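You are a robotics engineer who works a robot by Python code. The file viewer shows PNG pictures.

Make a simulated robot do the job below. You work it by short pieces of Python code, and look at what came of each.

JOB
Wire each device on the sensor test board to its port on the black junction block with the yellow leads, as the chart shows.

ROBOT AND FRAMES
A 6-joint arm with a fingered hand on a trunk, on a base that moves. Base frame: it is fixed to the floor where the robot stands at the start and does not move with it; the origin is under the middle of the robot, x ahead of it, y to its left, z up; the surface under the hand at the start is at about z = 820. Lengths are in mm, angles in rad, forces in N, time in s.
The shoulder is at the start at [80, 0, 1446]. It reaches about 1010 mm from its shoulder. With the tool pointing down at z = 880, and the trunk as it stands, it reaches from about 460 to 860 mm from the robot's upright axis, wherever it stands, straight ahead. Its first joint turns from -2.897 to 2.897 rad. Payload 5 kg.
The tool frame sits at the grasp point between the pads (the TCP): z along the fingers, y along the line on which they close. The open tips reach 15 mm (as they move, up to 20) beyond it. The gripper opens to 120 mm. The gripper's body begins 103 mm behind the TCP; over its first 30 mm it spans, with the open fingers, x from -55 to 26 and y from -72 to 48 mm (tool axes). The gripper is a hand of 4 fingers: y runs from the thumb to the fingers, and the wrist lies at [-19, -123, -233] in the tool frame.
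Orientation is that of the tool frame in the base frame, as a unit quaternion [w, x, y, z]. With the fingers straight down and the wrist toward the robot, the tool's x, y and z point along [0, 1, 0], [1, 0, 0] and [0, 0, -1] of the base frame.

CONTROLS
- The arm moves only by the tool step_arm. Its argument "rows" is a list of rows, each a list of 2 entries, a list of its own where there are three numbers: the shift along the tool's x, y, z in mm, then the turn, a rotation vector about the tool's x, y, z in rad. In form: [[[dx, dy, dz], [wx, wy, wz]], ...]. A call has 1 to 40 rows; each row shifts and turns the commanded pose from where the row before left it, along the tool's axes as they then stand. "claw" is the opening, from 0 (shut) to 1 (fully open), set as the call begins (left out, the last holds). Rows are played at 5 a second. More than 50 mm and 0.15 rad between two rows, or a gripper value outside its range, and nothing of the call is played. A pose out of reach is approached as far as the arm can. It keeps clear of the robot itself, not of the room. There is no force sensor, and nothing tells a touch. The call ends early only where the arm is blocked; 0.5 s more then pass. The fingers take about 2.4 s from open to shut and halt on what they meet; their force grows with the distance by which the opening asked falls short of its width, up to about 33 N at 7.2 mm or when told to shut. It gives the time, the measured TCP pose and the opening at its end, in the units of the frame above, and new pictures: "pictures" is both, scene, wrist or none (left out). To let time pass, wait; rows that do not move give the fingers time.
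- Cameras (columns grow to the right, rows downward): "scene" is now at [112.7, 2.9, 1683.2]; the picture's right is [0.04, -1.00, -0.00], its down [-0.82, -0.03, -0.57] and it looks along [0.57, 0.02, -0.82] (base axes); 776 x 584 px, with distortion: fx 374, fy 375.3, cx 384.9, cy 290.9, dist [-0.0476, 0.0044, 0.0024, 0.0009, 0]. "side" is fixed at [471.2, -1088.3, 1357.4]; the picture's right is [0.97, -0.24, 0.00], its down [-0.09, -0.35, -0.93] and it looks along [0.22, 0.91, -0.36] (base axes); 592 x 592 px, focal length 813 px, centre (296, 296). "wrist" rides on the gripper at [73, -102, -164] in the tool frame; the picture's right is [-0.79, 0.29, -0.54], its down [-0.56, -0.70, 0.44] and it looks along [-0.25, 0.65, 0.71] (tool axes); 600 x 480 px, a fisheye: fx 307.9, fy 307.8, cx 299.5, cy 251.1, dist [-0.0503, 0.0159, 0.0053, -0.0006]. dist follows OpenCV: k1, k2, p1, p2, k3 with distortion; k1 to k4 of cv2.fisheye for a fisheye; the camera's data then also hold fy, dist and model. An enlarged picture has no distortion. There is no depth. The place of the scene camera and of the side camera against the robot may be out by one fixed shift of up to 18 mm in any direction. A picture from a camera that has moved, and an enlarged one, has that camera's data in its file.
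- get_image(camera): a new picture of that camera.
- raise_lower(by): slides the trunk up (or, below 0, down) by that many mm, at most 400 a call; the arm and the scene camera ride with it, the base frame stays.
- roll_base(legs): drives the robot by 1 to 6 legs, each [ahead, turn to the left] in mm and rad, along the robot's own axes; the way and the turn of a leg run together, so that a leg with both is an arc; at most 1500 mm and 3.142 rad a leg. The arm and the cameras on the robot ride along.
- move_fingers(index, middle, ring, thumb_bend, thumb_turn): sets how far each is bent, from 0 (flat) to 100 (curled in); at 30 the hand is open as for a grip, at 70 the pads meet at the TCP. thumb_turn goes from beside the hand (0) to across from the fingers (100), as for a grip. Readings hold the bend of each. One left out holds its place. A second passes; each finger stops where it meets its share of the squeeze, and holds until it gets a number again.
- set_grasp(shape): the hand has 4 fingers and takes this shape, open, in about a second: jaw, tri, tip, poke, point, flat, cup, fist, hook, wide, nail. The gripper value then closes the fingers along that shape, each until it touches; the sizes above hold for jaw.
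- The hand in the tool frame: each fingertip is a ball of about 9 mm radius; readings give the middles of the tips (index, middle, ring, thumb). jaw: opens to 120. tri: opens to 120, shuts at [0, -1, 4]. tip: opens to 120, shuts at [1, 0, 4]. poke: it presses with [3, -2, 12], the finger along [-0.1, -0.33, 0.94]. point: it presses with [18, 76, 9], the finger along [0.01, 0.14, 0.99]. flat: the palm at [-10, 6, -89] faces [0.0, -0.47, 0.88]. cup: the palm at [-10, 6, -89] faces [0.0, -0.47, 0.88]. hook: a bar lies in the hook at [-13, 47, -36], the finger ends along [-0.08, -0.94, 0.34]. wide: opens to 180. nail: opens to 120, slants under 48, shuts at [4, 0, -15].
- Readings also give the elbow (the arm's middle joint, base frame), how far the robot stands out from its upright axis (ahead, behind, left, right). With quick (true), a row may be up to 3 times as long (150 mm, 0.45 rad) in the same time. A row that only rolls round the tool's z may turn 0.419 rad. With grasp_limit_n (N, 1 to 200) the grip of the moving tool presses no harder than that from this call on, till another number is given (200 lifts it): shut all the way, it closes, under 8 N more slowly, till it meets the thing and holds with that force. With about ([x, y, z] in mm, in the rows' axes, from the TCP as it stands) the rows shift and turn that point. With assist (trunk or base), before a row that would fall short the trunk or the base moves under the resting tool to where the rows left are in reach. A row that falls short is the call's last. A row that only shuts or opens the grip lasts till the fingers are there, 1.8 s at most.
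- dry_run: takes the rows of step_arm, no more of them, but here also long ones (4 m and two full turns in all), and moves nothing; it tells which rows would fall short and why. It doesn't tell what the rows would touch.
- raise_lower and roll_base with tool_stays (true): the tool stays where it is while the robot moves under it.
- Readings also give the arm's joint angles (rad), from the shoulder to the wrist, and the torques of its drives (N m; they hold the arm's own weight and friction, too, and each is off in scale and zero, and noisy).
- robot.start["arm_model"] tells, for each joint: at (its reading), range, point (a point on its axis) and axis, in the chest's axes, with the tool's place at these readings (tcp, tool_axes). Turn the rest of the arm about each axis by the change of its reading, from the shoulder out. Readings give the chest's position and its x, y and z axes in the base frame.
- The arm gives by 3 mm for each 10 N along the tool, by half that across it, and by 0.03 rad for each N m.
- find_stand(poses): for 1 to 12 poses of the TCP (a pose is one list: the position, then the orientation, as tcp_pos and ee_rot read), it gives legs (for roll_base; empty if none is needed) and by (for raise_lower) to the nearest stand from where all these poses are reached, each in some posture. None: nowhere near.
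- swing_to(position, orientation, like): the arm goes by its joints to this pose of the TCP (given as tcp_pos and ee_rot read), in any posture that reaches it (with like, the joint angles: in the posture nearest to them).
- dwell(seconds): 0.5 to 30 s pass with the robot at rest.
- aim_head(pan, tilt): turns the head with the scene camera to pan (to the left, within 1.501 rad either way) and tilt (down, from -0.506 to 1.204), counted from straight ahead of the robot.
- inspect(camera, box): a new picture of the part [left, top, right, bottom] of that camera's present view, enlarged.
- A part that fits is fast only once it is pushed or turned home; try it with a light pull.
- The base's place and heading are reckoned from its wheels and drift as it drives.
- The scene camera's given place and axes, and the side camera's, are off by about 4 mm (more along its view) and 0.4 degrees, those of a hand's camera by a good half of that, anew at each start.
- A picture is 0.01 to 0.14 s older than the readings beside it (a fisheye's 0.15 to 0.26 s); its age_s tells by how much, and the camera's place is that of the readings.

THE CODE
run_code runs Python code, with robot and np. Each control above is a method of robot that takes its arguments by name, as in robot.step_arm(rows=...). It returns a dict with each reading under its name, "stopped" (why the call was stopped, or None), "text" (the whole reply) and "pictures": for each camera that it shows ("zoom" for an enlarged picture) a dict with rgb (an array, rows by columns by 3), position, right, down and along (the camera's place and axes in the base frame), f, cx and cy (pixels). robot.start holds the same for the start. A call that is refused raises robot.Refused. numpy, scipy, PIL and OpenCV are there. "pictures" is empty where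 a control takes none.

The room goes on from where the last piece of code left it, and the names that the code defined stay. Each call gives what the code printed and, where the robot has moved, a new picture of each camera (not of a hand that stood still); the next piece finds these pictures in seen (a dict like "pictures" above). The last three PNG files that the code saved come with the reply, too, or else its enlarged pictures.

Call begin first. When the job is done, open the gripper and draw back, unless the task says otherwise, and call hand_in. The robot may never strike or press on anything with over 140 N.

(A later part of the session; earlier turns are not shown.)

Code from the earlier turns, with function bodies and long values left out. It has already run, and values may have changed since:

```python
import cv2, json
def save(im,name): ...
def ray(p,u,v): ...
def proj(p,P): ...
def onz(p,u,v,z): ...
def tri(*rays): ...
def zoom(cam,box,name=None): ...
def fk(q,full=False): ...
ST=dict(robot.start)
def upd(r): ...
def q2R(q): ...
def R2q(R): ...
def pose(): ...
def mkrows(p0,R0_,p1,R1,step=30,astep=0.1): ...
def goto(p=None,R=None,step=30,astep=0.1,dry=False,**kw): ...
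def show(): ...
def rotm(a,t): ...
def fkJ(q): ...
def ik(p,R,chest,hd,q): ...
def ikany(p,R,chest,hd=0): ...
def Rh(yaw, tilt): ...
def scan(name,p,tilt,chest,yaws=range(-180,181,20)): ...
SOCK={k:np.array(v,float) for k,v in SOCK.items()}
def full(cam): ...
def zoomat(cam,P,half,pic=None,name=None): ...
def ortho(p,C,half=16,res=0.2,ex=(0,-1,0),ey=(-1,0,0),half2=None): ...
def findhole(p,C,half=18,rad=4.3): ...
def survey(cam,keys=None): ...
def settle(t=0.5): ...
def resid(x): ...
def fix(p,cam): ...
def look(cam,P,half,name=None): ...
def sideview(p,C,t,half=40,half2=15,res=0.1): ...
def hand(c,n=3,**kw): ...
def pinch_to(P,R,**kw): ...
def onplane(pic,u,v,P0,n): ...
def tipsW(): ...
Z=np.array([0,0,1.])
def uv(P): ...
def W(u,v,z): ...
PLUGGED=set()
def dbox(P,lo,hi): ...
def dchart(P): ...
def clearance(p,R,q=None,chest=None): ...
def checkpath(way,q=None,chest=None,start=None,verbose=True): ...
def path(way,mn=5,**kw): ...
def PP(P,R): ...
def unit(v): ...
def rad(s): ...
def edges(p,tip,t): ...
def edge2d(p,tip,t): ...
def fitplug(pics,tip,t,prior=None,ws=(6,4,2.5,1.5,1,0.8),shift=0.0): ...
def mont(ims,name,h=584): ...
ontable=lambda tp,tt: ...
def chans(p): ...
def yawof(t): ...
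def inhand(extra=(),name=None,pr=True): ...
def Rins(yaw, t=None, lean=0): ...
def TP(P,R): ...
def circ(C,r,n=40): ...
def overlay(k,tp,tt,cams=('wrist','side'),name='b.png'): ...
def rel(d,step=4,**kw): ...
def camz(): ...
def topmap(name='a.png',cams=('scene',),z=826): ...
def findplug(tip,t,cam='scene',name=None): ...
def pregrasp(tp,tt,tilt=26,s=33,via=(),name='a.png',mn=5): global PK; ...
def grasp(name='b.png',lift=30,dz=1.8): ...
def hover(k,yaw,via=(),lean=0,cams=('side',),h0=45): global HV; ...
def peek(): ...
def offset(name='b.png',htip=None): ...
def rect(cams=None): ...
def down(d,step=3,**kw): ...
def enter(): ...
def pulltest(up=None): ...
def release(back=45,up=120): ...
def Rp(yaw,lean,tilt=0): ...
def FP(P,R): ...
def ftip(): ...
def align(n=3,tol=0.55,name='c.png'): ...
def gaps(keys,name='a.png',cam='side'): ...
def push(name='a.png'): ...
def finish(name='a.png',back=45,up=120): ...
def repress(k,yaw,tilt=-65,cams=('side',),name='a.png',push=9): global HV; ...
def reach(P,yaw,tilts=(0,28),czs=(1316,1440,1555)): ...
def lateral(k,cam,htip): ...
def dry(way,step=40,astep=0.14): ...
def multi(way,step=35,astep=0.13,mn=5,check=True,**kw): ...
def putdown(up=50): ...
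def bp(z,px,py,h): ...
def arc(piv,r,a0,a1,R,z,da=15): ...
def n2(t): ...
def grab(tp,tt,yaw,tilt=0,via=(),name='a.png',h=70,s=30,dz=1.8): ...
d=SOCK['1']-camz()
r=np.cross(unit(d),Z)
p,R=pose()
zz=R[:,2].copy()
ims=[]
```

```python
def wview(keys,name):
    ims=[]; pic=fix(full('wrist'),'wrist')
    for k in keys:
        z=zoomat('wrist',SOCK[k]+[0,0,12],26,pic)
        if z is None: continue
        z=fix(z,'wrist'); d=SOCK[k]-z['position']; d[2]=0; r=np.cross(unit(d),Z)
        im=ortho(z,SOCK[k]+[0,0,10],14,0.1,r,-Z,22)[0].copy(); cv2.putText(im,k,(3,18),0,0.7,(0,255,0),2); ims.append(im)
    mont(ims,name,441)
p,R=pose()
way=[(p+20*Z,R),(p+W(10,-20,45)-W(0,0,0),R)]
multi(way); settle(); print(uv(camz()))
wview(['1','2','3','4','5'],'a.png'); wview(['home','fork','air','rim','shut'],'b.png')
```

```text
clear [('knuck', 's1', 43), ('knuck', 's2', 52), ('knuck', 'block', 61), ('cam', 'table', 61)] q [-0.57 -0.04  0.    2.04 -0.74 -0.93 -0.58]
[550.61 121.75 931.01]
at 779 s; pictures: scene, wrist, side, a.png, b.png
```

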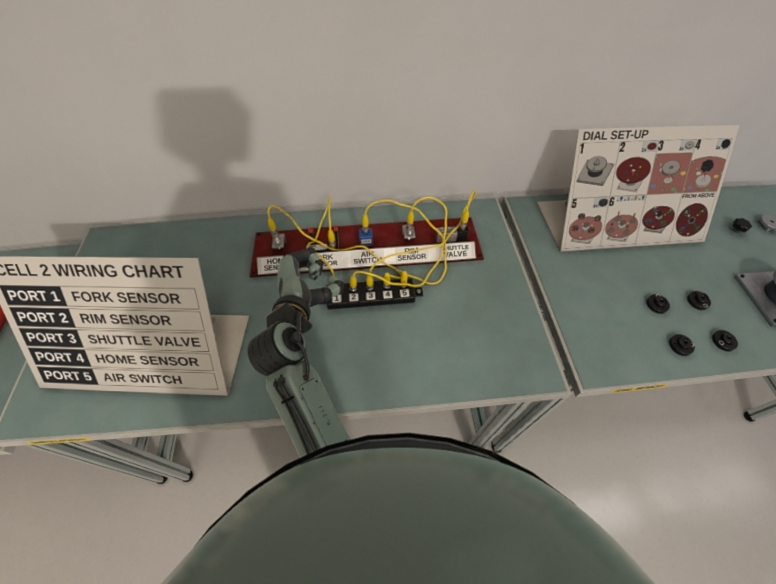

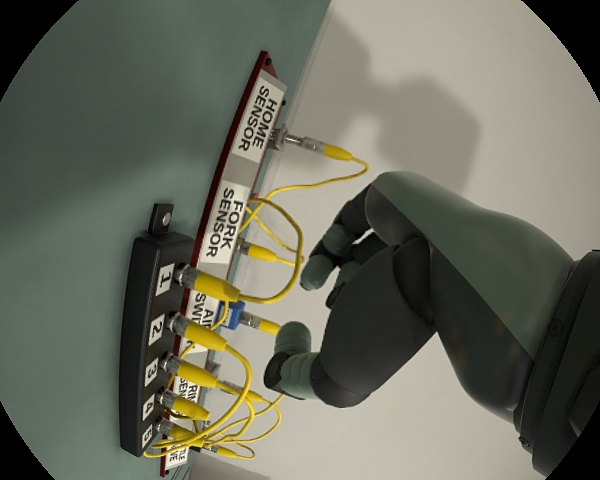

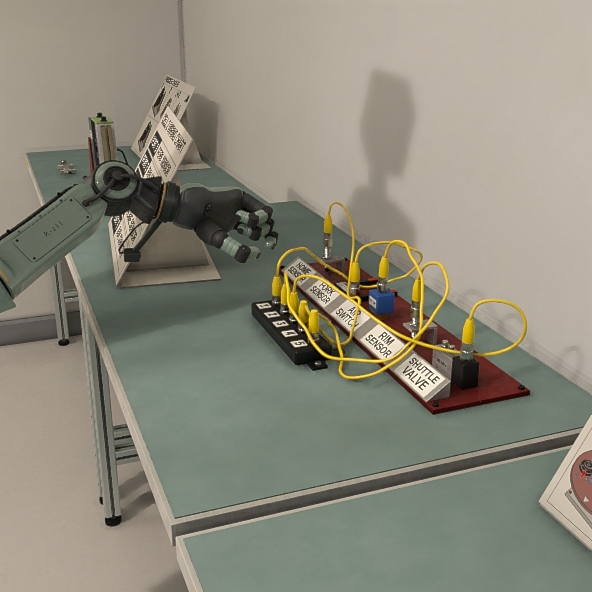

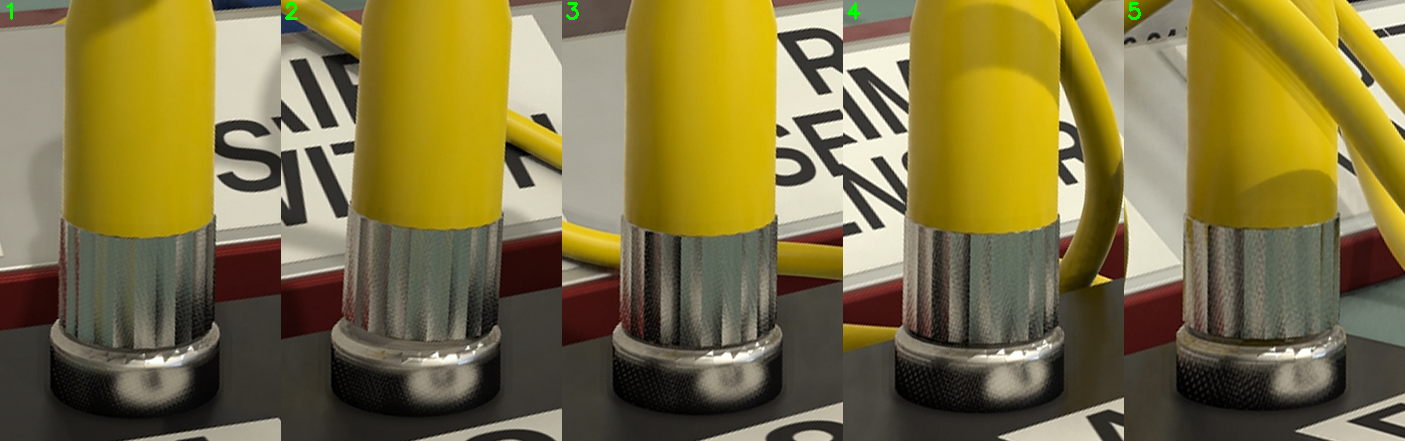

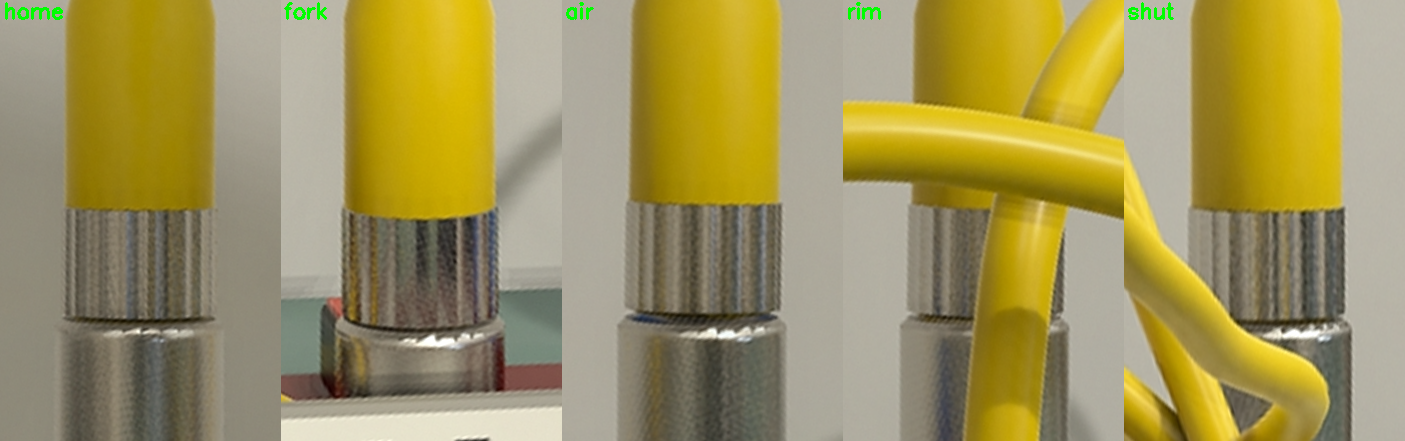

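```python
p,R=pose()
way=[(p+W(0,-20,110)-W(0,0,0),R),PP(W(690,-60,1120),Rh(25,-40))]
d=dry(way); print(d); assert 'every row' in d
multi(way); upd(robot.raise_lower(by=120))
way=[PP(W(600,-330,1200),Rh(0,-30))]
d=dry(way); print(d)
if 'every row' in d: multi(way)
upd(robot.set_grasp(shape='jaw')); hand(1.0,n=3); upd(robot.dwell(seconds=10)); print(uv(pose()[0]),ST['opening'])
z1=look('scene',W(620,460,950),240,'a.png')
z2=look('scene',W(860,-30,880),290); z3=look('side',W(860,-60,890),170)
save(cv2.resize(z2['rgb'],None,fx=2,fy=2,interpolation=cv2.INTER_CUBIC),'b.png'); save(cv2.resize(z3['rgb'],None,fx=2,fy=2,interpolation=cv2.INTER_CUBIC),'c.png')
```

```text
every row is in reach

clear [('knuck', 's1', 61), ('knuck', 's2', 68), ('knuck', 's3', 85), ('palm', 's1', 95)] q [-0.26  0.4   0.    2.45 -0.45 -1.97 -0.79]
every row is in reach

clear [('fore', 'table', 228), ('fore', 'chart', 311), ('knuck', 's5', 320), ('knuck', 's4', 323)] q [ 0.49  0.37  0.    2.39 -0.07 -1.95 -0.73]
[ 596.14 -340.9  1187.5 ] 115.9
at 797 s; pictures: scene, wrist, side, a.png, b.png, c.png
```

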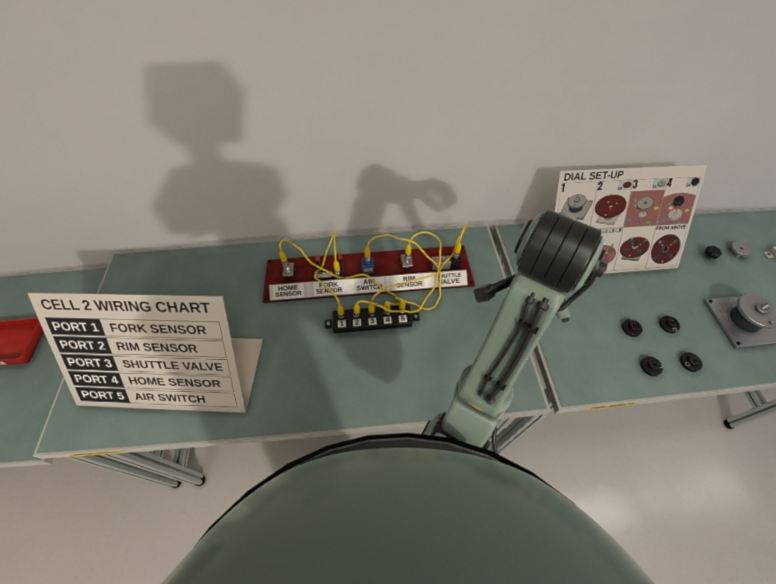

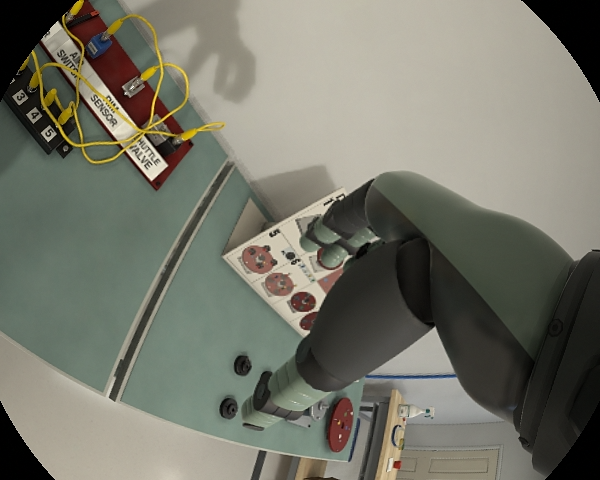

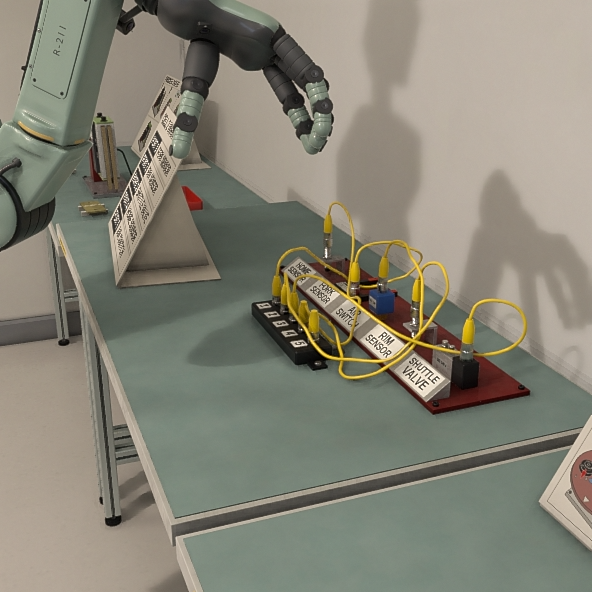

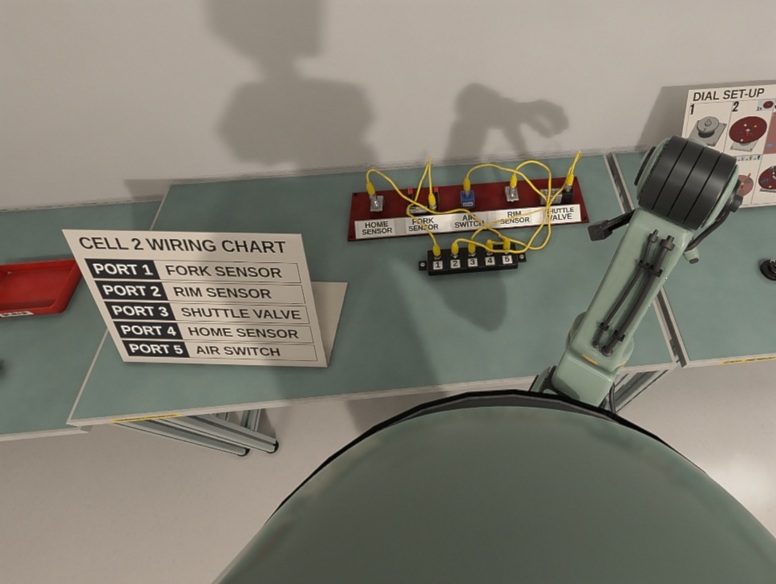

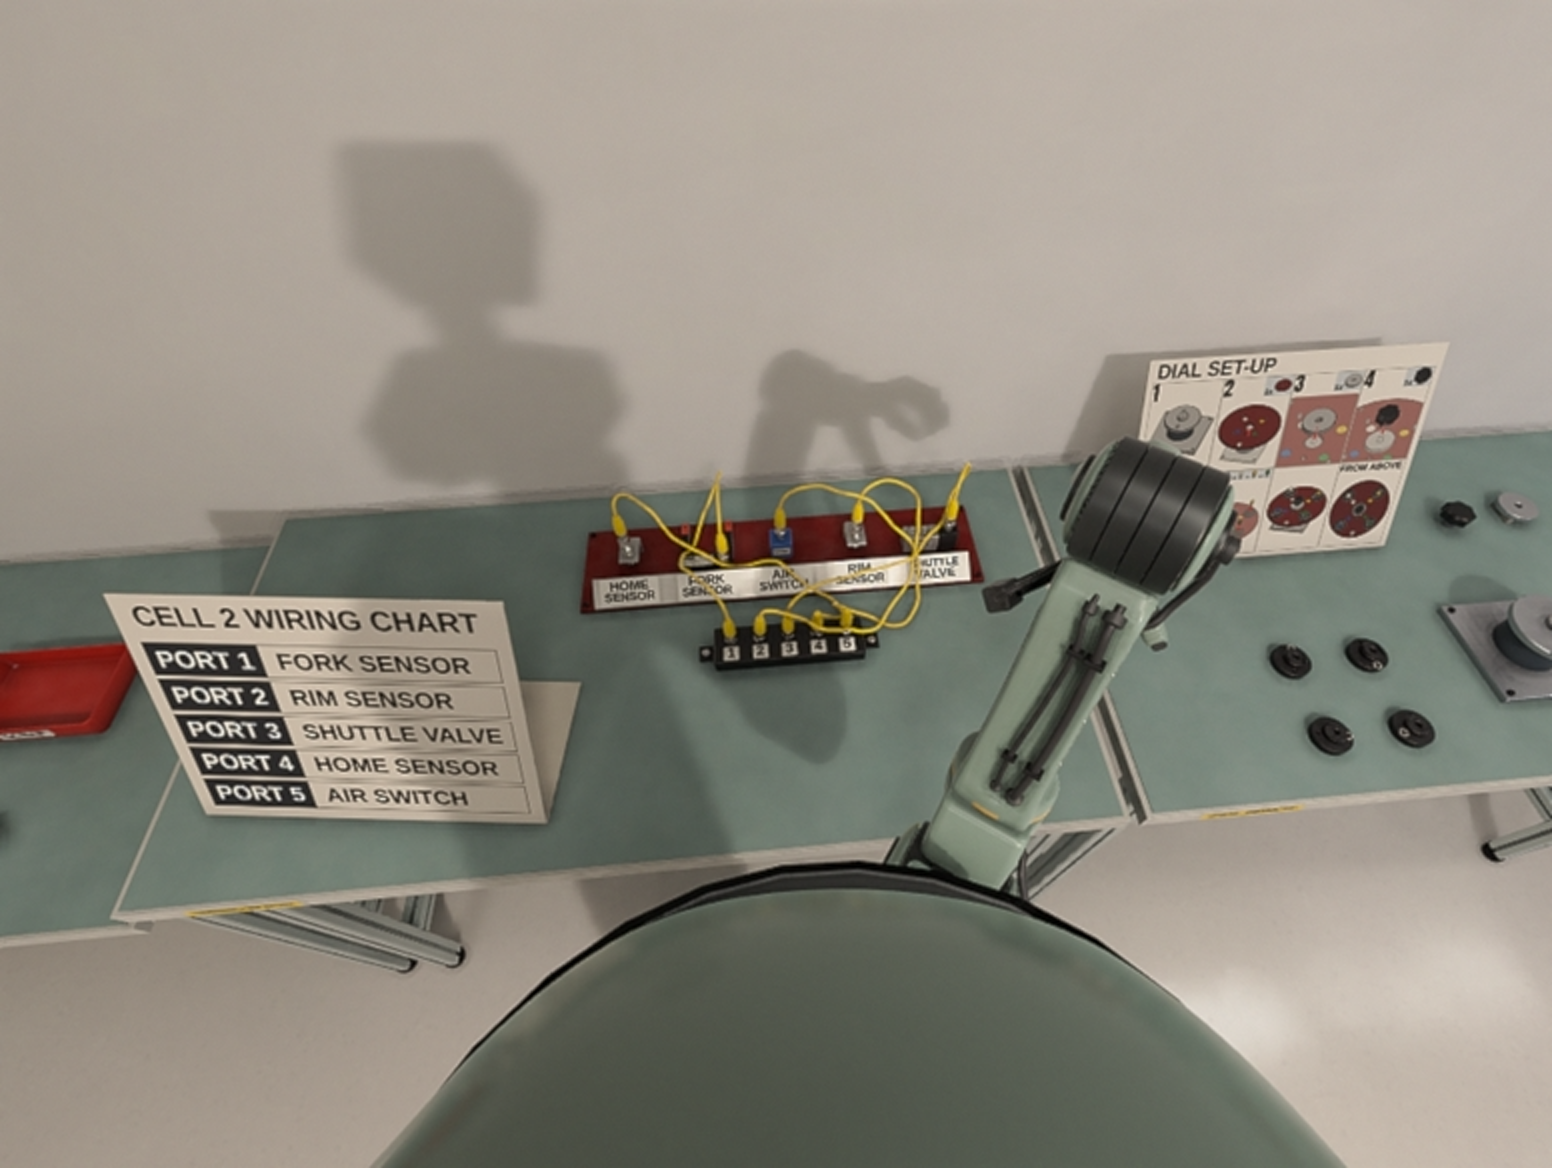

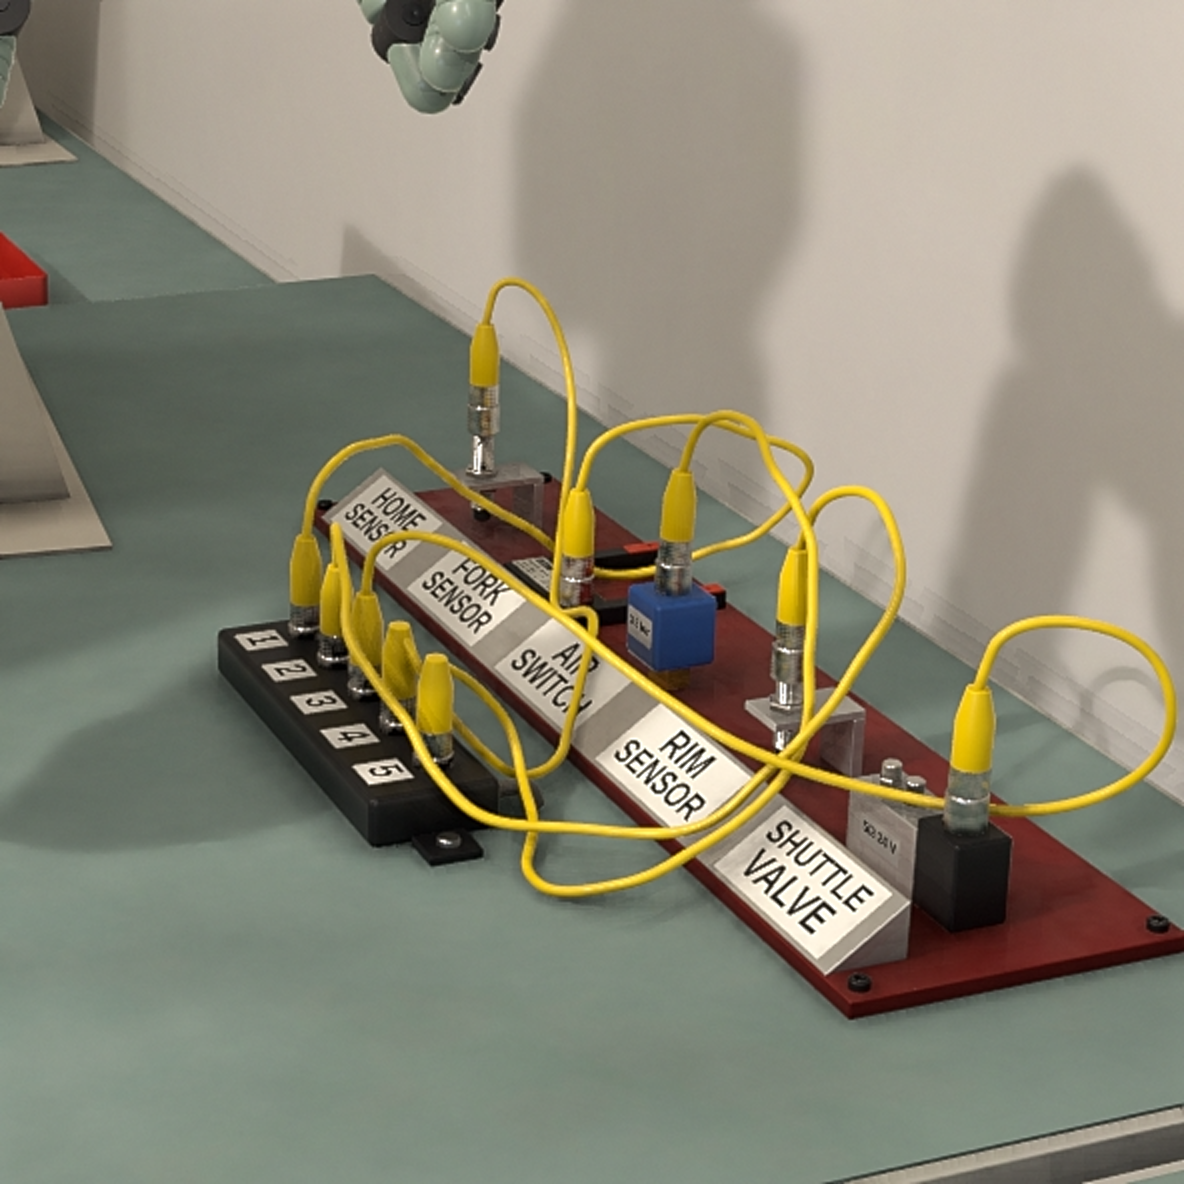

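```python
gaps(['1','2','3','4','5','home','fork','air','rim','shut'],'a.png')
a=robot.start['pictures']['side']['rgb']; b=robot.get_image(camera='side')['pictures']['side']['rgb']
save(np.hstack([a,b,(0.5*a+0.5*b).astype(np.uint8)]),'b.png')
```

```text
1 depth 10.9 [43]; 2 depth 11.1 [30]; 3 depth 10.8 [29]; 4 depth 11.0 [27]; 5 depth 10.8 [38]; home depth 11.1 [47]; fork depth 10.7 [35]; air depth 10.5 [47]; rim depth 10.8 [32]; shut depth 10.8 [47];
at 797 s; pictures: a.png, b.png
```

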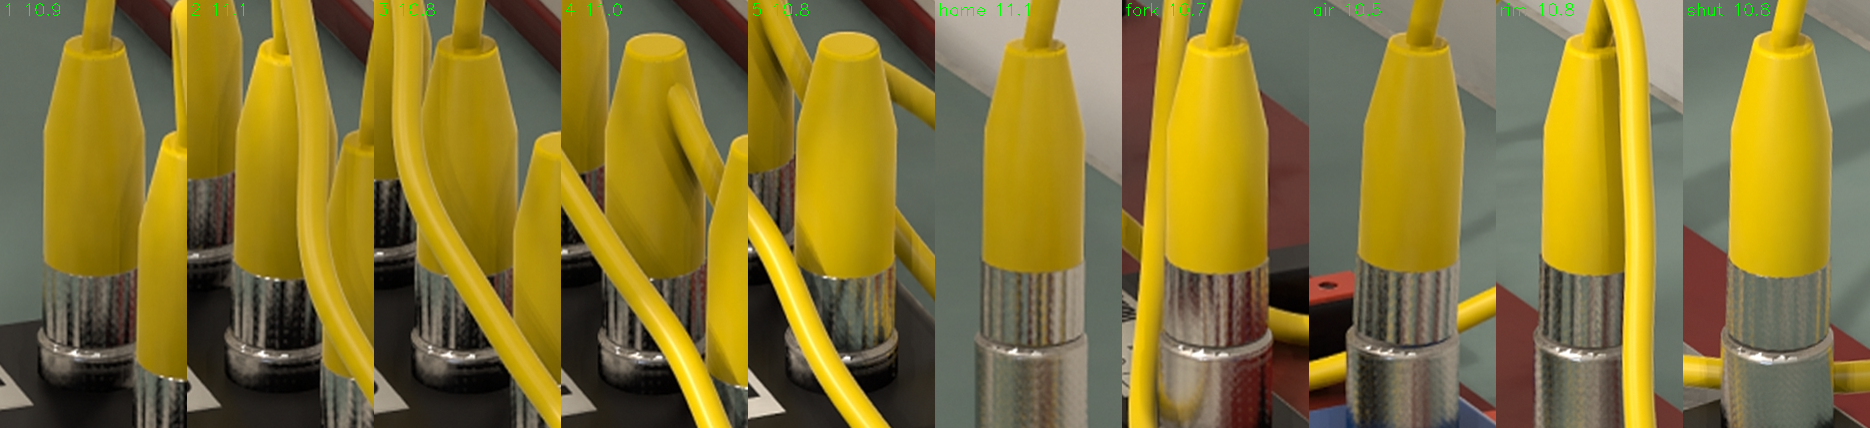

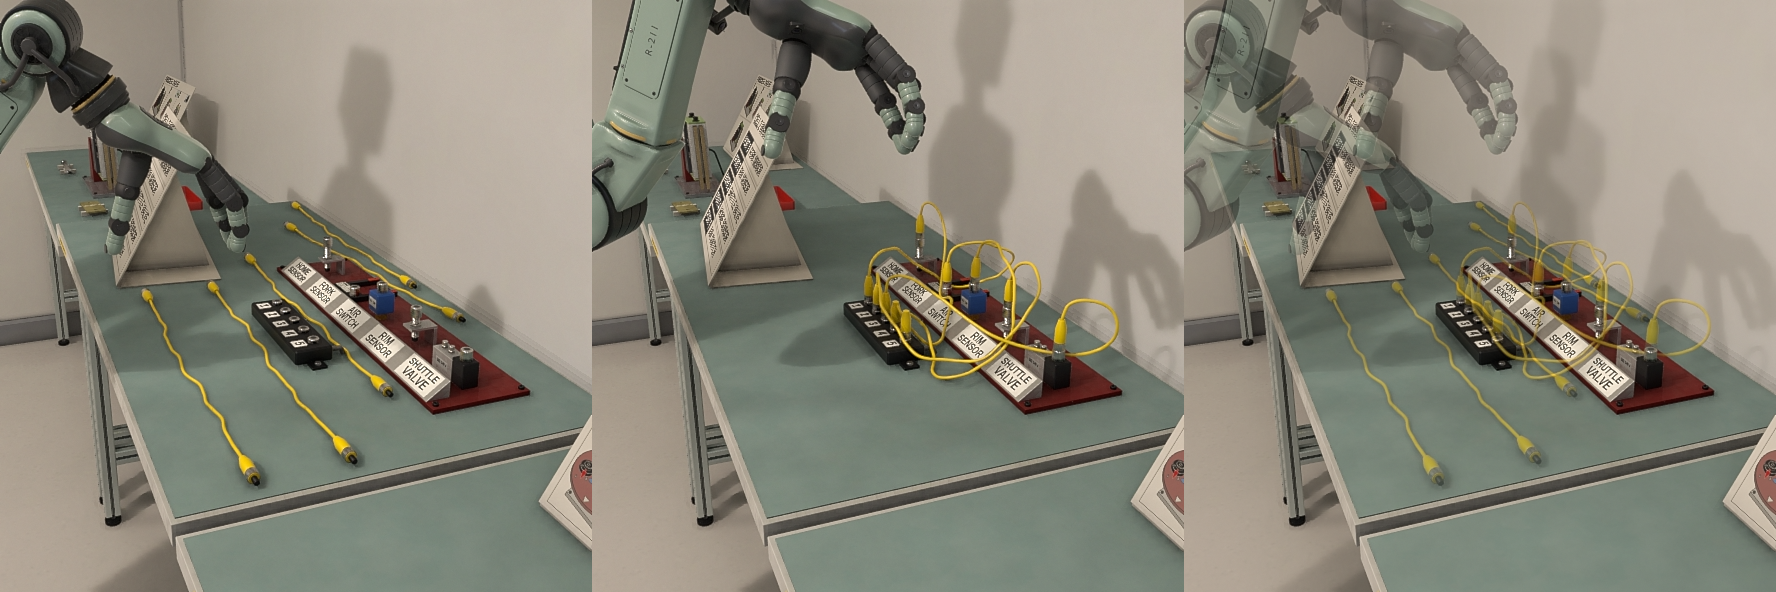

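Request:
hand_in()

```text
Handed in.
```

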